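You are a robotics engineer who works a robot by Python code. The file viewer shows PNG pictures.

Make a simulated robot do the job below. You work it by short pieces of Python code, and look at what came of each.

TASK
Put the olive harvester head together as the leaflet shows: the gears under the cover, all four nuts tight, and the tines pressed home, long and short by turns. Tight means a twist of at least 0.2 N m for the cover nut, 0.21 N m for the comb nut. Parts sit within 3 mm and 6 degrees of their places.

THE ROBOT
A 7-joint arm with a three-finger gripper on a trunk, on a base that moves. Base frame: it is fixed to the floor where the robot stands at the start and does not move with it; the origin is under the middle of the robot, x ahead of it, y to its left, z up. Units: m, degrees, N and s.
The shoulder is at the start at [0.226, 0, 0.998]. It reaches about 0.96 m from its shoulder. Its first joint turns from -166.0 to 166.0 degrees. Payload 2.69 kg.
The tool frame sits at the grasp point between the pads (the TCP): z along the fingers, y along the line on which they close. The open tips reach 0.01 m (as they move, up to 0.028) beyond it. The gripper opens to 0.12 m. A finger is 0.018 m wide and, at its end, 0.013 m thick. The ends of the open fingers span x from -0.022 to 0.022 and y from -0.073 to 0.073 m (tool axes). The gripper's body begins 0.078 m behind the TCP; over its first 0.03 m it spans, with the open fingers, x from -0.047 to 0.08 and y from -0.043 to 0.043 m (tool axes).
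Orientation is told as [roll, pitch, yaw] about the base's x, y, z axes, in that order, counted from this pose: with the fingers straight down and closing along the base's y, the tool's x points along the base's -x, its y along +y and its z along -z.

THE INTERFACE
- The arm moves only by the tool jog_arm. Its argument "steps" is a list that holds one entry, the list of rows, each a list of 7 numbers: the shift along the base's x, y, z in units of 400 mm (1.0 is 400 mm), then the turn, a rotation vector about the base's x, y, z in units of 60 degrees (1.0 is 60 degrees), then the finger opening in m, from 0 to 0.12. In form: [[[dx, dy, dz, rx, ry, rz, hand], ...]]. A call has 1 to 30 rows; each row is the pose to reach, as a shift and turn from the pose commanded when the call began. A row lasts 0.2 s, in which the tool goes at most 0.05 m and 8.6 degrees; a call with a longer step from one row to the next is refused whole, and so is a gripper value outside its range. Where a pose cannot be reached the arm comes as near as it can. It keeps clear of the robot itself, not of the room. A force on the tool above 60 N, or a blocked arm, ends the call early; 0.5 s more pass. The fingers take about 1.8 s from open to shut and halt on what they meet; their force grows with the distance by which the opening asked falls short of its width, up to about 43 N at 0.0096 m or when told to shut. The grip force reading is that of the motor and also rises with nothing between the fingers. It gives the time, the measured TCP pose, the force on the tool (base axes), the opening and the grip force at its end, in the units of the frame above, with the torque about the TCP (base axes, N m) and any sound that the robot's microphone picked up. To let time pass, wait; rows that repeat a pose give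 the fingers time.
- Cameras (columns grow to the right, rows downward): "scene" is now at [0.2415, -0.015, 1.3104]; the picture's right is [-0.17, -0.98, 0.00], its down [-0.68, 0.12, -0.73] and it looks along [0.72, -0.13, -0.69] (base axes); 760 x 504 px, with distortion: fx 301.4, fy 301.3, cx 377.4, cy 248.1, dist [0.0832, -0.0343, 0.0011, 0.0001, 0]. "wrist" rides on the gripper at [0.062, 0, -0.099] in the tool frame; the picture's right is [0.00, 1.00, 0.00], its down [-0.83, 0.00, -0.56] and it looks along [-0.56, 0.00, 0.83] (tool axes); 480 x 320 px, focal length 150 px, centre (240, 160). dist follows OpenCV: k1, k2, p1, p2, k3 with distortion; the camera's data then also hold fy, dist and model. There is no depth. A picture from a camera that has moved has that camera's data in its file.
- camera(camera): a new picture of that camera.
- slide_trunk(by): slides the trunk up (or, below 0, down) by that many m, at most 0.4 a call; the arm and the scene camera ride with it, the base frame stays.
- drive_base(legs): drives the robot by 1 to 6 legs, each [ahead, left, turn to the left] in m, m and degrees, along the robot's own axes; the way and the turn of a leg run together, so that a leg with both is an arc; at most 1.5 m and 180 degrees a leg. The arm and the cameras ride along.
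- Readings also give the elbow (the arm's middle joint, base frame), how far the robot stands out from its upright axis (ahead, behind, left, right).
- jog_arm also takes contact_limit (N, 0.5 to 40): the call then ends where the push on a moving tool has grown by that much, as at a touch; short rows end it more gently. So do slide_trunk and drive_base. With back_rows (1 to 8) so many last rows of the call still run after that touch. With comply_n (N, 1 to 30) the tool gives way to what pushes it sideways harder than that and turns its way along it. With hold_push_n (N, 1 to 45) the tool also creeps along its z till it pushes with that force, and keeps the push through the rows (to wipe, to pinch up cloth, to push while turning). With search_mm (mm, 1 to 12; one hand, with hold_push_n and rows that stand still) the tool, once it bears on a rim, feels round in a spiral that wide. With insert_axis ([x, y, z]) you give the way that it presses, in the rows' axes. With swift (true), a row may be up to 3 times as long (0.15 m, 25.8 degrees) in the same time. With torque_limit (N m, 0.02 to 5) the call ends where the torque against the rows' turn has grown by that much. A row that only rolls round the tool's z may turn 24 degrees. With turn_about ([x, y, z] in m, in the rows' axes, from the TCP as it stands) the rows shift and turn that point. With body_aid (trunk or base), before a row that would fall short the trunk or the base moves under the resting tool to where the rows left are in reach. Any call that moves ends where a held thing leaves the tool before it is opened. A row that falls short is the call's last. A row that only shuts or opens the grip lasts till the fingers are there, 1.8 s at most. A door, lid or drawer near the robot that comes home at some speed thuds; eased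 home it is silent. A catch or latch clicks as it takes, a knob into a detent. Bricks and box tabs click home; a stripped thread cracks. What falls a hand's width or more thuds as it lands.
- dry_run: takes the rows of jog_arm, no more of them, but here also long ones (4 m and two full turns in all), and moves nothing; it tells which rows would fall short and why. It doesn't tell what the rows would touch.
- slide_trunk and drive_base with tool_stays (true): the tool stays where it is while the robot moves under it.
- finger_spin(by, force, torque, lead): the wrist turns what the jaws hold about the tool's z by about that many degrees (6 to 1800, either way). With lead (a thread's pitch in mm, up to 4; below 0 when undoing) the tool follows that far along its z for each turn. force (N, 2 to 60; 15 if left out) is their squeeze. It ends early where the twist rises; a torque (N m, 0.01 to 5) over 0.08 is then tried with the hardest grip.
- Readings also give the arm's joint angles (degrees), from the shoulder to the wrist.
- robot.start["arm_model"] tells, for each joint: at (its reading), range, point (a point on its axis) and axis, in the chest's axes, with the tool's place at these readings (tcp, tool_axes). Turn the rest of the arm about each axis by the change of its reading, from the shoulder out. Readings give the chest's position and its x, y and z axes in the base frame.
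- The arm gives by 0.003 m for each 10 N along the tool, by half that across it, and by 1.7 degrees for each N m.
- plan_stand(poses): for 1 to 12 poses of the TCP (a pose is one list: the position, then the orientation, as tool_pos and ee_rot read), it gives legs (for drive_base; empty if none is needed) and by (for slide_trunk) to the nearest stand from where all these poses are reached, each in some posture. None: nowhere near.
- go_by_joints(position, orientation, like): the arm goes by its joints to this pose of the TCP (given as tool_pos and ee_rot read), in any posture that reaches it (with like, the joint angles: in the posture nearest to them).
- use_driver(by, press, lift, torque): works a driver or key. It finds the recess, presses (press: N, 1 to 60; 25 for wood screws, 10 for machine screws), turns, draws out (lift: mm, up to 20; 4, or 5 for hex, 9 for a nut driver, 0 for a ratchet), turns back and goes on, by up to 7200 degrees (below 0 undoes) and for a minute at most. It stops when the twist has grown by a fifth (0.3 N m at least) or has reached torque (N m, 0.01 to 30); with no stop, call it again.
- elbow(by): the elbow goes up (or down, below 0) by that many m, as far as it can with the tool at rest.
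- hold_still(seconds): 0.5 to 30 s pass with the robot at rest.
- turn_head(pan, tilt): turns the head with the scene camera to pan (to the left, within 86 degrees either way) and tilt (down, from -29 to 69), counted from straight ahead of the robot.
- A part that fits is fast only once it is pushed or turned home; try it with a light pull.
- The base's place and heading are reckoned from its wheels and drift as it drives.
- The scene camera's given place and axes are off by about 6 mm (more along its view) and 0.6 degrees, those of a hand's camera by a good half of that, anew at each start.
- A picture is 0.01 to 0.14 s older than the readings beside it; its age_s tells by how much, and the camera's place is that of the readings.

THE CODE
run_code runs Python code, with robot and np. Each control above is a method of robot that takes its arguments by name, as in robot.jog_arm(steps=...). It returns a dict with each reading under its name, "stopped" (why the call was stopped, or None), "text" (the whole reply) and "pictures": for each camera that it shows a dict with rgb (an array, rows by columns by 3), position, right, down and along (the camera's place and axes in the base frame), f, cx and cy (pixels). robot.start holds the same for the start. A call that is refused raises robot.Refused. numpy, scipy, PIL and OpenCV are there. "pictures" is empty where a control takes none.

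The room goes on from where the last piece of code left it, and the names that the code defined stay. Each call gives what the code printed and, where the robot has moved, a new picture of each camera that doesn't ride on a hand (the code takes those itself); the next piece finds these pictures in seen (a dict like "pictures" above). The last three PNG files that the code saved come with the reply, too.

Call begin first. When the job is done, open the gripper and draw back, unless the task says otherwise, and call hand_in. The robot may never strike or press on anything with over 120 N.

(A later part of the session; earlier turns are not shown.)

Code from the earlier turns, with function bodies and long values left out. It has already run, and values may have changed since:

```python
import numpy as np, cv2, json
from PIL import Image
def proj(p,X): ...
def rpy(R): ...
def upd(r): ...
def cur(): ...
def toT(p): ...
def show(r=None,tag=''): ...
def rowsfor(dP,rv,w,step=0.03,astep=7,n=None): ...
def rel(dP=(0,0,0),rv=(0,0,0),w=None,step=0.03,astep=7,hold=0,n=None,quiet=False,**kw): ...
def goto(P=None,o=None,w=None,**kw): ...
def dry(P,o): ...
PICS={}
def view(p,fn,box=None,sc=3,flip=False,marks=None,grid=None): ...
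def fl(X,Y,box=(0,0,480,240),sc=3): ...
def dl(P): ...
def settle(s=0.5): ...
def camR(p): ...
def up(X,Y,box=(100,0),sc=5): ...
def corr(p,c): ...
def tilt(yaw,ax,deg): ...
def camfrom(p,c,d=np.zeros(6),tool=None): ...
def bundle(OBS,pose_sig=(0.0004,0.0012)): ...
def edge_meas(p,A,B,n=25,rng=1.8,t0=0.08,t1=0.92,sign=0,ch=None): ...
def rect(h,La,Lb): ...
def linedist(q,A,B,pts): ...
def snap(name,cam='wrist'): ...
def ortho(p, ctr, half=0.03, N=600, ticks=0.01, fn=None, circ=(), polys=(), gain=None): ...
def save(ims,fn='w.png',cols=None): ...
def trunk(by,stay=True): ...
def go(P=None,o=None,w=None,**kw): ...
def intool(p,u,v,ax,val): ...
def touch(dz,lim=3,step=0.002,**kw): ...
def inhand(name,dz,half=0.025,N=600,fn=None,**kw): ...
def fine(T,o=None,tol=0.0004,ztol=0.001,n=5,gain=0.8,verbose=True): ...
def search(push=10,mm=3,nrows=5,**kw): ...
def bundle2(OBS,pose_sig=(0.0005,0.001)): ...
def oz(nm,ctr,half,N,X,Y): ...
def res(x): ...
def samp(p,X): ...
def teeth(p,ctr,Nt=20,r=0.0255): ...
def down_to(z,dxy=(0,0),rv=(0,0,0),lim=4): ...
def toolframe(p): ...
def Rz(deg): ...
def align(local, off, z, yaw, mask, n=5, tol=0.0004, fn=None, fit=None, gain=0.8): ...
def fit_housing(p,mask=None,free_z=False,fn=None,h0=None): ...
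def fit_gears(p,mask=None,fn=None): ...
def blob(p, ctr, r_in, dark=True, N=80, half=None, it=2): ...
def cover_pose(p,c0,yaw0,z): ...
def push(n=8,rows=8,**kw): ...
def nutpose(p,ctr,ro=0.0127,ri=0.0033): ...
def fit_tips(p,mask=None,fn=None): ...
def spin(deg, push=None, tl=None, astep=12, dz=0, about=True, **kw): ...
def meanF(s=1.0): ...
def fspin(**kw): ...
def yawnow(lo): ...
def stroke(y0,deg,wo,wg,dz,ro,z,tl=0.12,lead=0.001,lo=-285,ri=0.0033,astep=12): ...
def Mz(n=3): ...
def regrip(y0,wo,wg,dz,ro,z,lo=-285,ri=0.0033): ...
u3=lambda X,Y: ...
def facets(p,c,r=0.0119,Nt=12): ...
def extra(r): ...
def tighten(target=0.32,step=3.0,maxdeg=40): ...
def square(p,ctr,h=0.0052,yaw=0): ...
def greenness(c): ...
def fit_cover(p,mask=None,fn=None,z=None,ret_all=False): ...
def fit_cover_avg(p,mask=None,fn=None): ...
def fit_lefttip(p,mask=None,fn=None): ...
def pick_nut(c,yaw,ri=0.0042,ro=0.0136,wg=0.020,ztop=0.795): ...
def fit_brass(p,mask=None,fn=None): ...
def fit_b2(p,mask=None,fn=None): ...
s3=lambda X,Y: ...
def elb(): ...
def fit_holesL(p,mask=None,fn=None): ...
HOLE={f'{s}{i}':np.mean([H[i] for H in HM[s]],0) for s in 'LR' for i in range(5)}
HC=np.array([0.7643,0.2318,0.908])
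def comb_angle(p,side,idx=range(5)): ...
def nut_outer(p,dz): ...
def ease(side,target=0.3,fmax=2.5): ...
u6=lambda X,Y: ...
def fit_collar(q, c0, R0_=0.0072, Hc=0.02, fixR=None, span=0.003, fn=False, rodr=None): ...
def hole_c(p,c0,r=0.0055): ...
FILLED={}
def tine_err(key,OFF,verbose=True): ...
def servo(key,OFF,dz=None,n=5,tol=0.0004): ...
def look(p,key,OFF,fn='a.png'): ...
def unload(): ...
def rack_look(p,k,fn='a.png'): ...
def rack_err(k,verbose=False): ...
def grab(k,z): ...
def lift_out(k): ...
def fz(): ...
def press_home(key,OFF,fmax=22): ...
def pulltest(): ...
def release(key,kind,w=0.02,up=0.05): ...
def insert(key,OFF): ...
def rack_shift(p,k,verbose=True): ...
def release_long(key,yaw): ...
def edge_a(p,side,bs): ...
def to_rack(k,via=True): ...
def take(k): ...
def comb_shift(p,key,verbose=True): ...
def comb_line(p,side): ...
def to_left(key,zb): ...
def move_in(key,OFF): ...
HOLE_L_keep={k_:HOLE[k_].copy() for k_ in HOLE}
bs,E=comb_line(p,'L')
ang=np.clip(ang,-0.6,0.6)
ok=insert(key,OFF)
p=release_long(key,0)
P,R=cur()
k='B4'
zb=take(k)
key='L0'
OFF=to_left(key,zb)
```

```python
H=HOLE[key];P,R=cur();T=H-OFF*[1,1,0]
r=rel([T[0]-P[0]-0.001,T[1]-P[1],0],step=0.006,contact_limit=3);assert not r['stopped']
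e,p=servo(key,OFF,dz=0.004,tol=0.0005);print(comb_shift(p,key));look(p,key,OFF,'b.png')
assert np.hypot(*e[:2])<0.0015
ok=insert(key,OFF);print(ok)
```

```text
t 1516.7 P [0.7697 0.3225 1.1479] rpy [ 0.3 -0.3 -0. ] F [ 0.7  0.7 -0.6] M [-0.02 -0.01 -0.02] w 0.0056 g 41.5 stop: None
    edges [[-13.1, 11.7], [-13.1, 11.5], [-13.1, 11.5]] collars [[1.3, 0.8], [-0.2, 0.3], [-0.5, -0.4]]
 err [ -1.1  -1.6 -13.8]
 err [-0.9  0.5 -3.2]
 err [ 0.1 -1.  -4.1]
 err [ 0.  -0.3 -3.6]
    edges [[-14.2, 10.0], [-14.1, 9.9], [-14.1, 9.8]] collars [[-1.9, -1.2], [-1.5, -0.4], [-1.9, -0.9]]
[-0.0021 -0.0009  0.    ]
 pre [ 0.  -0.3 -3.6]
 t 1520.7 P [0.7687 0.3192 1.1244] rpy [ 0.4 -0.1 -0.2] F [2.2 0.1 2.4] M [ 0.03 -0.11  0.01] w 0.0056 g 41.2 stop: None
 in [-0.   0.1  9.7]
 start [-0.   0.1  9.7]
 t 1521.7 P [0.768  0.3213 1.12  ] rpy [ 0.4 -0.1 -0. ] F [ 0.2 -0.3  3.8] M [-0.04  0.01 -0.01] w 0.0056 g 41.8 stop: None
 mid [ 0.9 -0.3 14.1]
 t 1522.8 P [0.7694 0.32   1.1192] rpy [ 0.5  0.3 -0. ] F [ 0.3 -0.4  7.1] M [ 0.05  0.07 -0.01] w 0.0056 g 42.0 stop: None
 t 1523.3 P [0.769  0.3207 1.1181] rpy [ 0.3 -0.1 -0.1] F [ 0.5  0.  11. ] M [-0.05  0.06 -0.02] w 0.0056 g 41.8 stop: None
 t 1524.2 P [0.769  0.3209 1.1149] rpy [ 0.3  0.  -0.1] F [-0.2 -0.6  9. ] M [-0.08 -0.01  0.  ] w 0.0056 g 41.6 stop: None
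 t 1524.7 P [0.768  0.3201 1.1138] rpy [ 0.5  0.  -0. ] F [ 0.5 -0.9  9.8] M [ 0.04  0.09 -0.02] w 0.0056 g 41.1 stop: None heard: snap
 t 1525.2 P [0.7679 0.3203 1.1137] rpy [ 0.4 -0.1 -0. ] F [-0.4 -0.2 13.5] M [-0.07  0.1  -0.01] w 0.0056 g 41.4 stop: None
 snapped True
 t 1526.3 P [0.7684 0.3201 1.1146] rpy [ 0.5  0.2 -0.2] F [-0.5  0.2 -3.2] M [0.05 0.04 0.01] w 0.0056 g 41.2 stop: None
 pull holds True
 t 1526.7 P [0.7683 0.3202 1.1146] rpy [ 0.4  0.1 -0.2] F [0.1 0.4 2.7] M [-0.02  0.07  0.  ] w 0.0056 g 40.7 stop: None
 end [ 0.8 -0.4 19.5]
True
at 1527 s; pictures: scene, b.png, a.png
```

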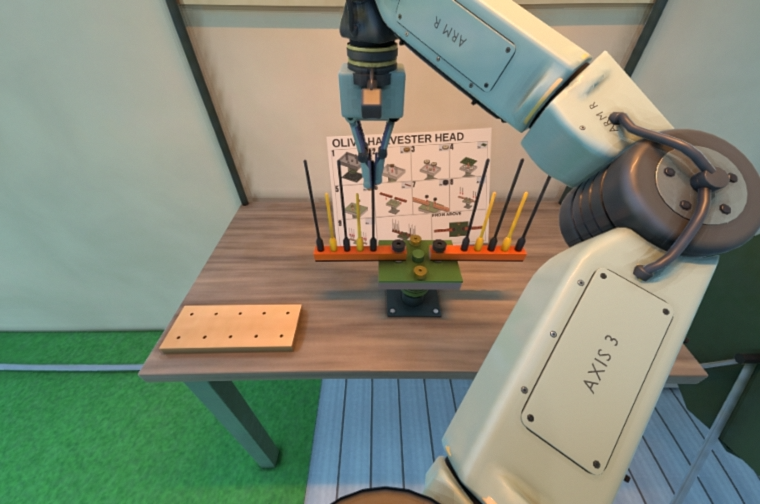

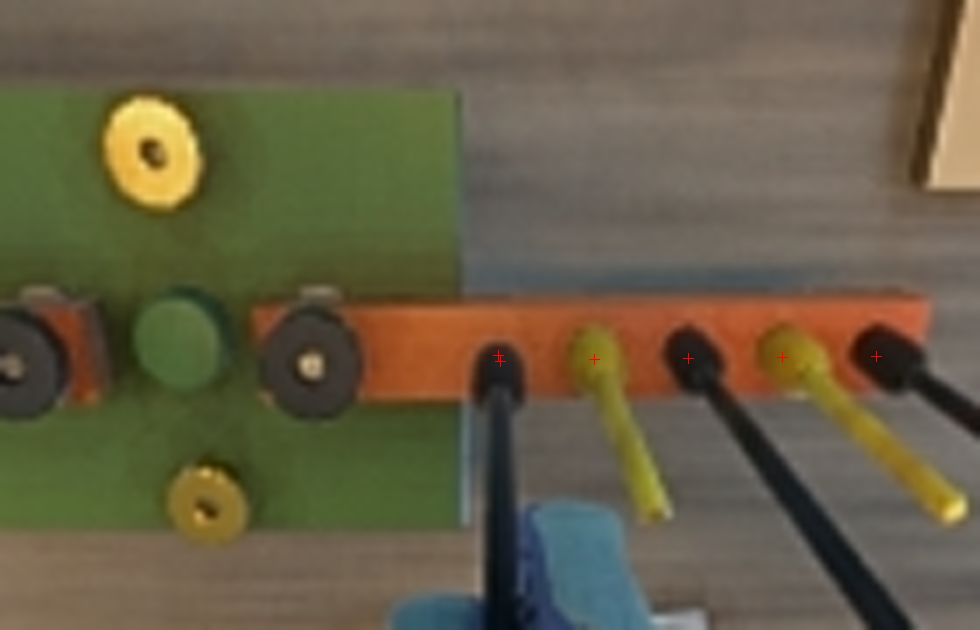

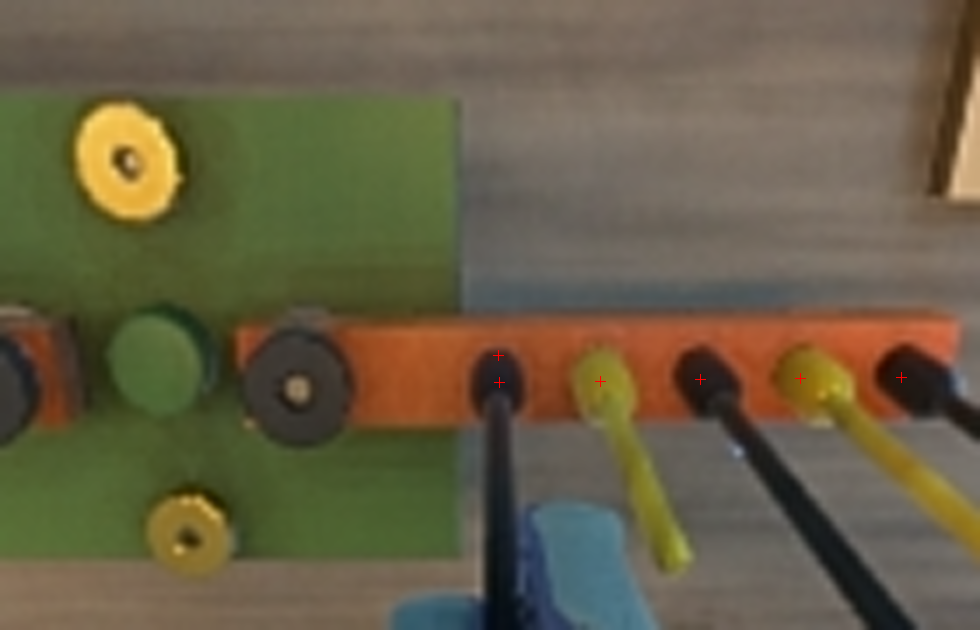

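```python
p=release_long(key,0);P,R=cur()
for kk in HOLE_L_keep:HOLE[kk]=HOLE_L_keep[kk].copy()
go([0.70,0.232,1.12],[0,0,0],step=0.02);go([0.765,0.232,1.12],[0,0,0],step=0.015,contact_limit=3);settle();elb()
def cover_edge(p):
    t=np.linspace(-0.066,-0.046,81);out=[];bs=HC[1]+np.r_[np.linspace(-0.065,-0.025,6),np.linspace(0.025,0.065,6)]
    for b_ in bs:
        A,B=np.meshgrid(HC[0]+t,b_+np.linspace(-0.003,0.003,5),indexing='ij')
        g=samp(p,np.stack([A,B,0*A+0.912],-1)).mean(1);g=g[:,1]-g[:,2];d=np.gradient(g);w=np.clip(d-0.4*d.max(),0,None);out.append((w*t).sum()/w.sum())
    return -np.degrees(np.polyfit(bs,out,1)[0]),np.array(out)
def measure():
    p=snap('A');ca,o=cover_edge(p);res={}
    for s in 'RL':
        bs,E=comb_line(p,s);H0,H4=HOLE[s+'0'],HOLE[s+'4'];base=-np.degrees((H4[0]-H0[0])/(H4[1]-H0[1]))
        res[s]=base-np.degrees(np.polyfit(bs,E[:,0],1)[0]);print(s,np.round(E[:,0]*1000,1),round(res[s],2))
    print('cover',round(ca,2),np.round(o*1000,1));return p,res,ca
p,res,ca=measure()
a_=ortho(p,[0.7643,0.2318,0.9405],0.22,1320);Image.fromarray(a_[330:950]).save('a.png');view(p,'b.png',None,2);
```

```text
t 1527.9 P [0.7695 0.3207 1.1141] rpy [ 0.4  0.1 -0.2] F [-0.2 -0.8  0.2] M [0.   0.   0.01] w 0.022 g 0.0 stop: None
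 t 1528.8 P [0.7683 0.3217 1.1309] rpy [ 0.4  0.1 -0.2] F [ 0.1  0.3 -0.5] M [ 0.01 -0.03  0.  ] w 0.022 g 0.1 stop: None
 t 1530.4 P [0.7092 0.3204 1.1299] rpy [-0.1 -0.1 -0.1] F [0.3 0.1 0.6] M [ 0.02  0.04 -0.01] w 0.022 g 0.1 stop: None
 t 1531.9 P [0.6992 0.2305 1.1224] rpy [0.1 0.  0.5] F [-0.1  0.1 -0.3] M [-0.01  0.03 -0.01] w 0.022 g 0.1 stop: None
 t 1535.0 P [0.7659 0.2333 1.1174] rpy [-0.   0.1 -0.1] F [ 0.  -0.3 -0.8] M [ 0.01 -0.06  0.  ] w 0.022 g 0.0 stop: None
  elbow [0.4977 0.0511 1.1909] [56.5, 112.8, -64.4, 85.7, -66.6, 115.2, -139.7] chest z 1.0328
code148:14: RuntimeWarning: invalid value encountered in scalar divide
  w=np.clip(s*d*m,0,None);w=np.clip(w-0.4*w.max(),0,None);return (w*t).sum()/w.sum()
R [-12.2 -12.  -13.5 -13.6 -13.  -13.7 -13.2] -0.12
L [-13.  -12.2 -13.6 -13.7 -14.  -14.1 -13.7] 0.88
cover -0.04 [-60.6 -60.5 -60.3 -60.6 -60.7 -60.6 -61.1 -60.9 -60.  -60.2 -60.3 -60.7]
at 1536 s; pictures: scene, a.png, b.png
```

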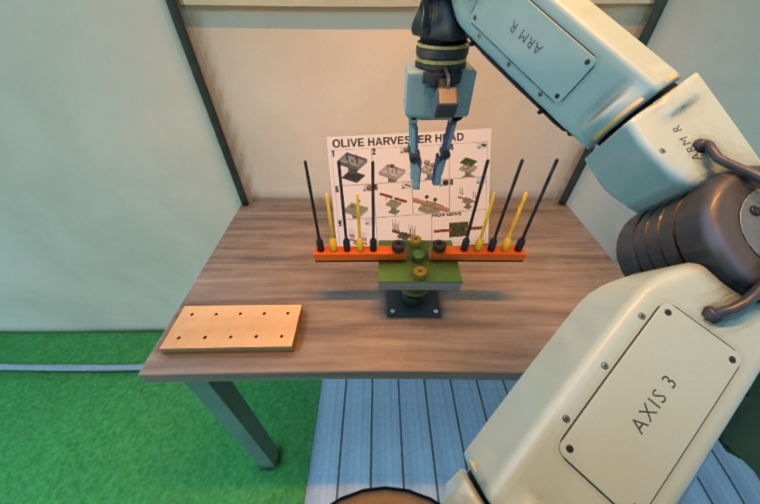

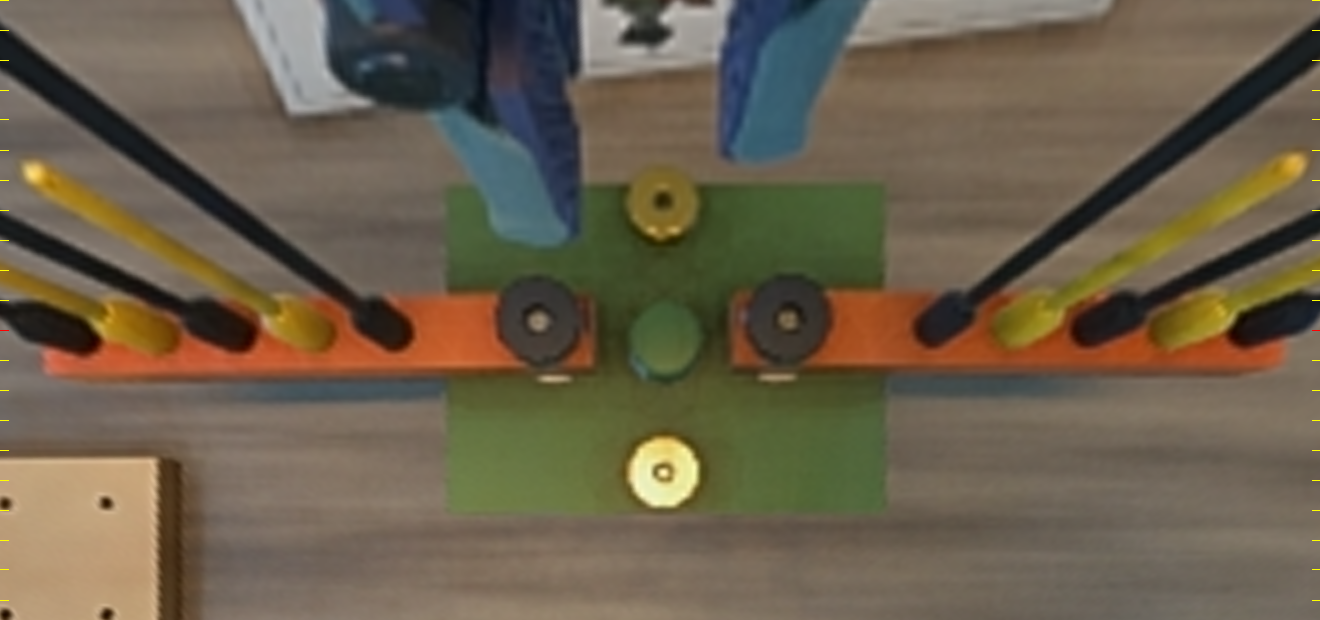

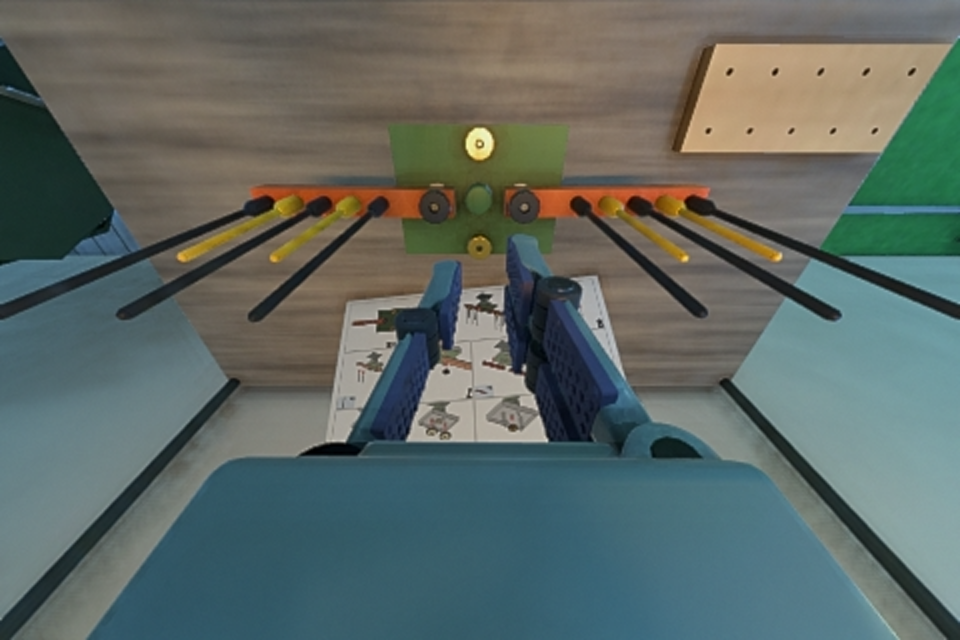

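```python
go([0.66,0.232,1.11],[0,0,0],step=0.02)
go([0.60,0.232,1.08],[0,0,0],w=0.10,step=0.02);settle();elb()
robot.hold_still(seconds=2)
p=snap('A');s=snap('S','scene')
view(s,'a.png',(290,140,570,330),5);view(p,'b.png',(60,60,420,260),4)
# tine tips, by projection of where they should be
tips=np.array([np.r_[HOLE[kk][:2],1.125 if FILLED[kk]=='long' else 1.066] for kk in HOLE]);print(FILLED)
view(s,'c.png',(290,140,570,330),5,marks=proj(s,tips));
```

```text
t 1537.2 P [0.6597 0.2333 1.1107] rpy [ 0.1 -0.3 -0.2] F [ 0.5  0.1 -0.5] M [-0.04  0.02 -0.01] w 0.022 g 0.2 stop: None
 t 1538.5 P [0.5997 0.2311 1.0816] rpy [-0.2 -0.1 -0.1] F [ 0.  -0.3  0.6] M [-0.01 -0.02 -0.01] w 0.0995 g 0.3 stop: None
  elbow [ 0.3774 -0.0188  1.1753] [80.2, 109.9, -52.3, 119.0, -52.4, 109.9, -127.1] chest z 1.0324
{'R3': 'short', 'R1': 'short', 'L1': 'short', 'L3': 'short', 'R4': 'long', 'R2': 'long', 'R0': 'long', 'L4': 'long', 'L2': 'long', 'L0': 'long'}
at 1541 s; pictures: scene, a.png, b.png, c.png
```

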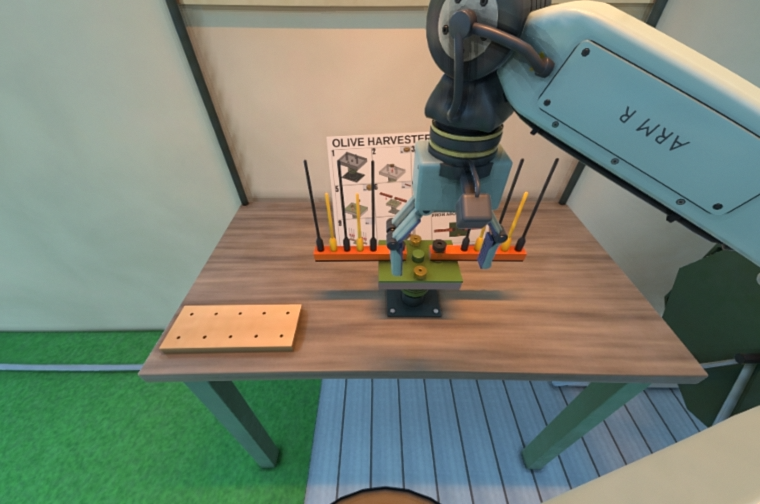

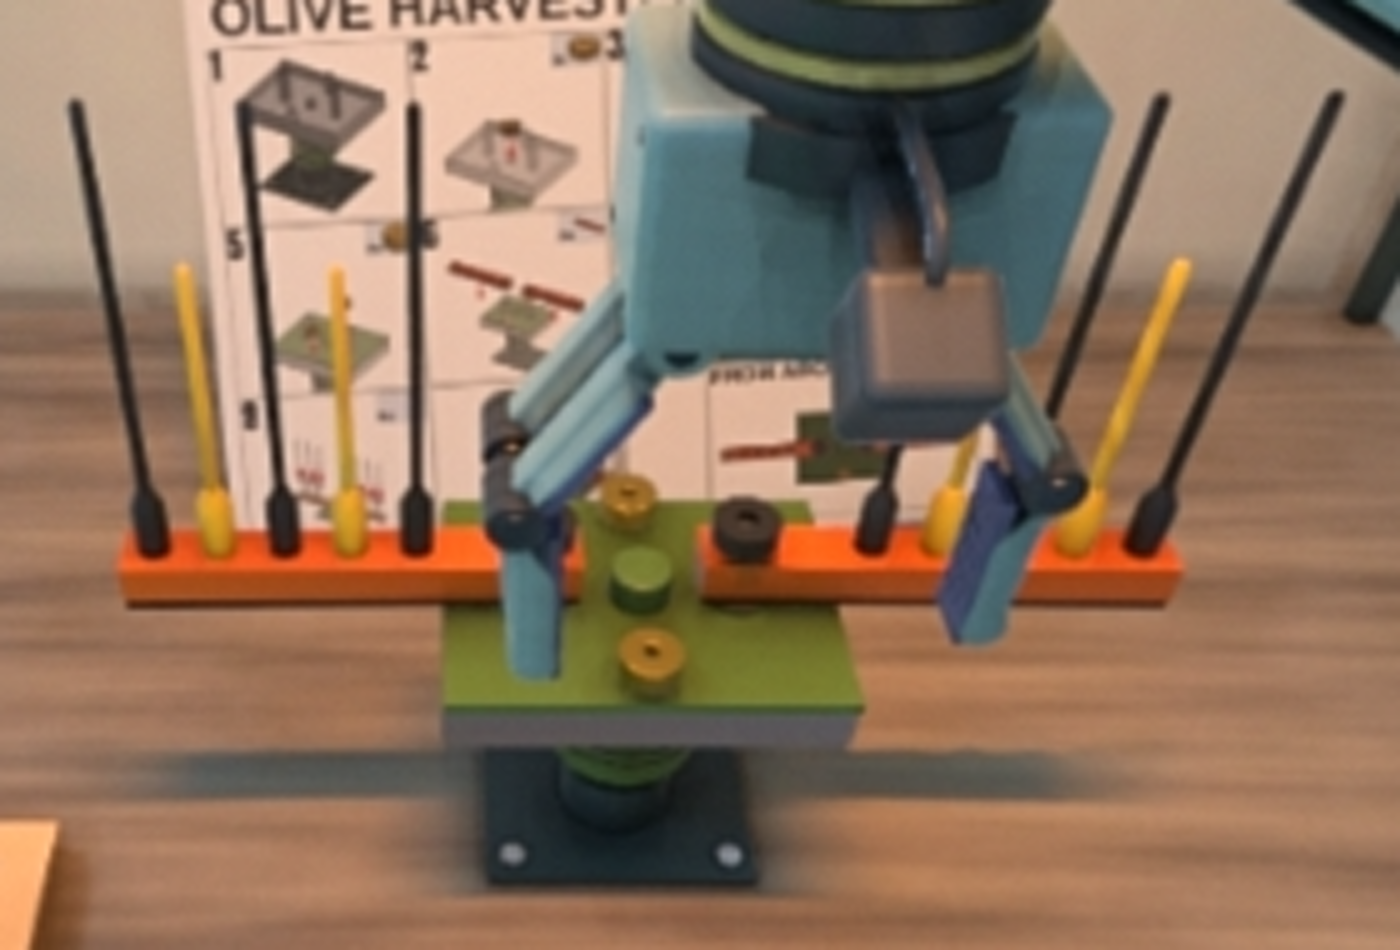

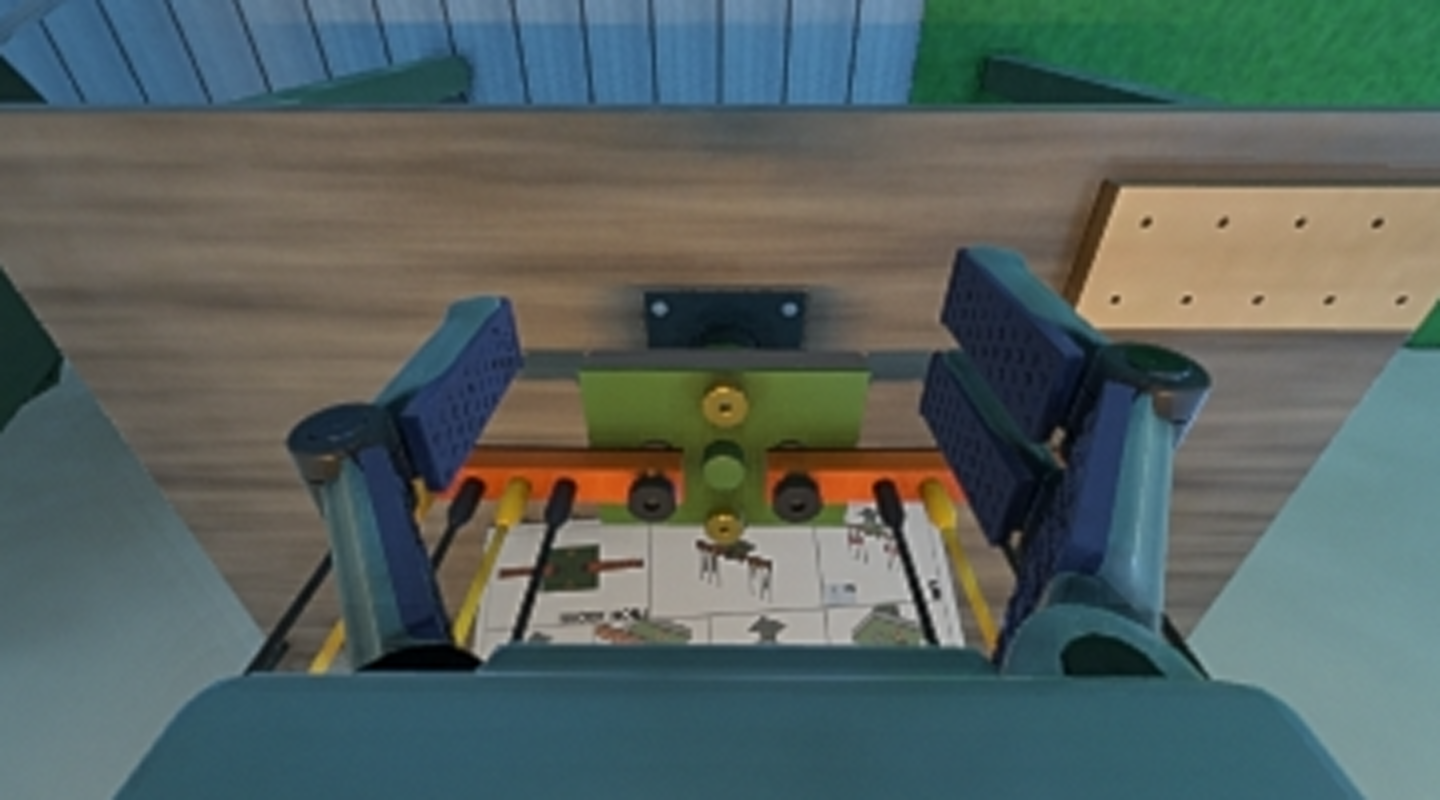

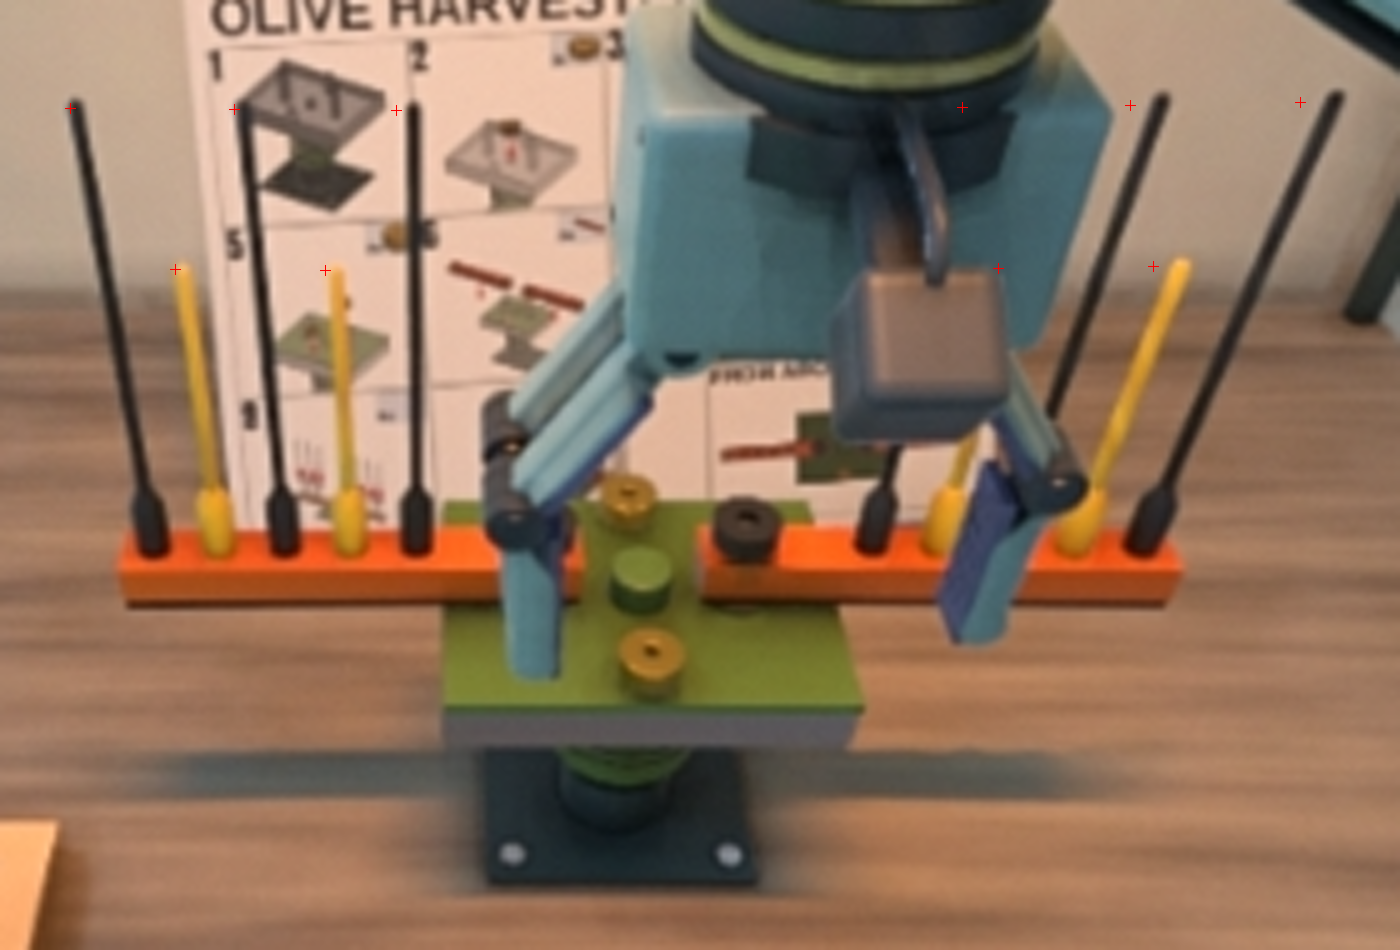

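```python
done=False
for P_,y_ in (([0.58,0.0,1.05],-20),([0.60,0.02,1.05],-20),([0.62,0.0,1.05],-25)):
    d=dry(P_,[0,0,y_]);print(P_,d[:100])
    if 'every row' in d:
        go(P_,[0,0,y_],step=0.025);done=True;break
elb();s=snap('S','scene');view(s,'a.png',(290,120,570,330),5);
```

```text
[0.58, 0.0, 1.05] every row is in reach
 t 1543.4 P [ 0.5797 -0.0008  1.0486] rpy [ -0.1   0.3 -20.2] F [ 0.4 -0.2  0.1] M [0. 0. 0.] w 0.1001 g 0.1 stop: None
  elbow [ 0.2426 -0.0289  1.1617] [104.1, 108.4, -64.8, 105.8, -64.2, 108.0, -149.6] chest z 1.0331
at 1543 s; pictures: scene, a.png
```

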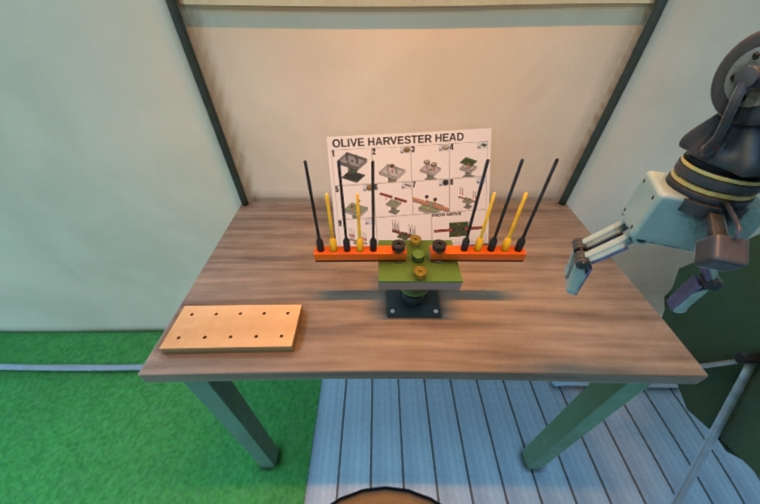

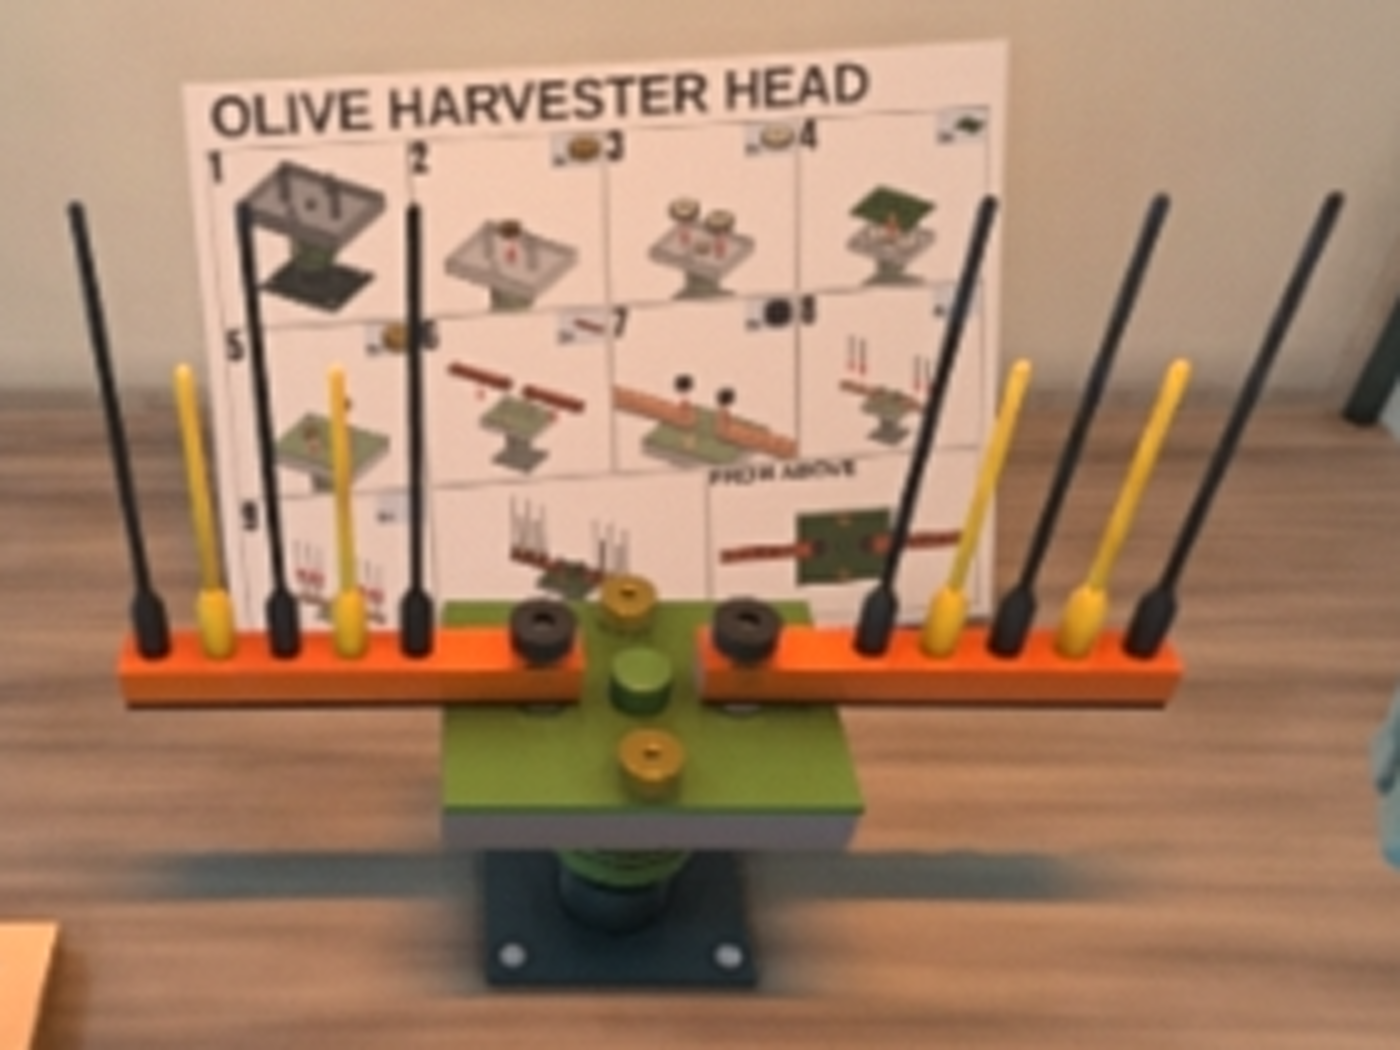

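Request:
hand_in()

```text
Handed in.
```

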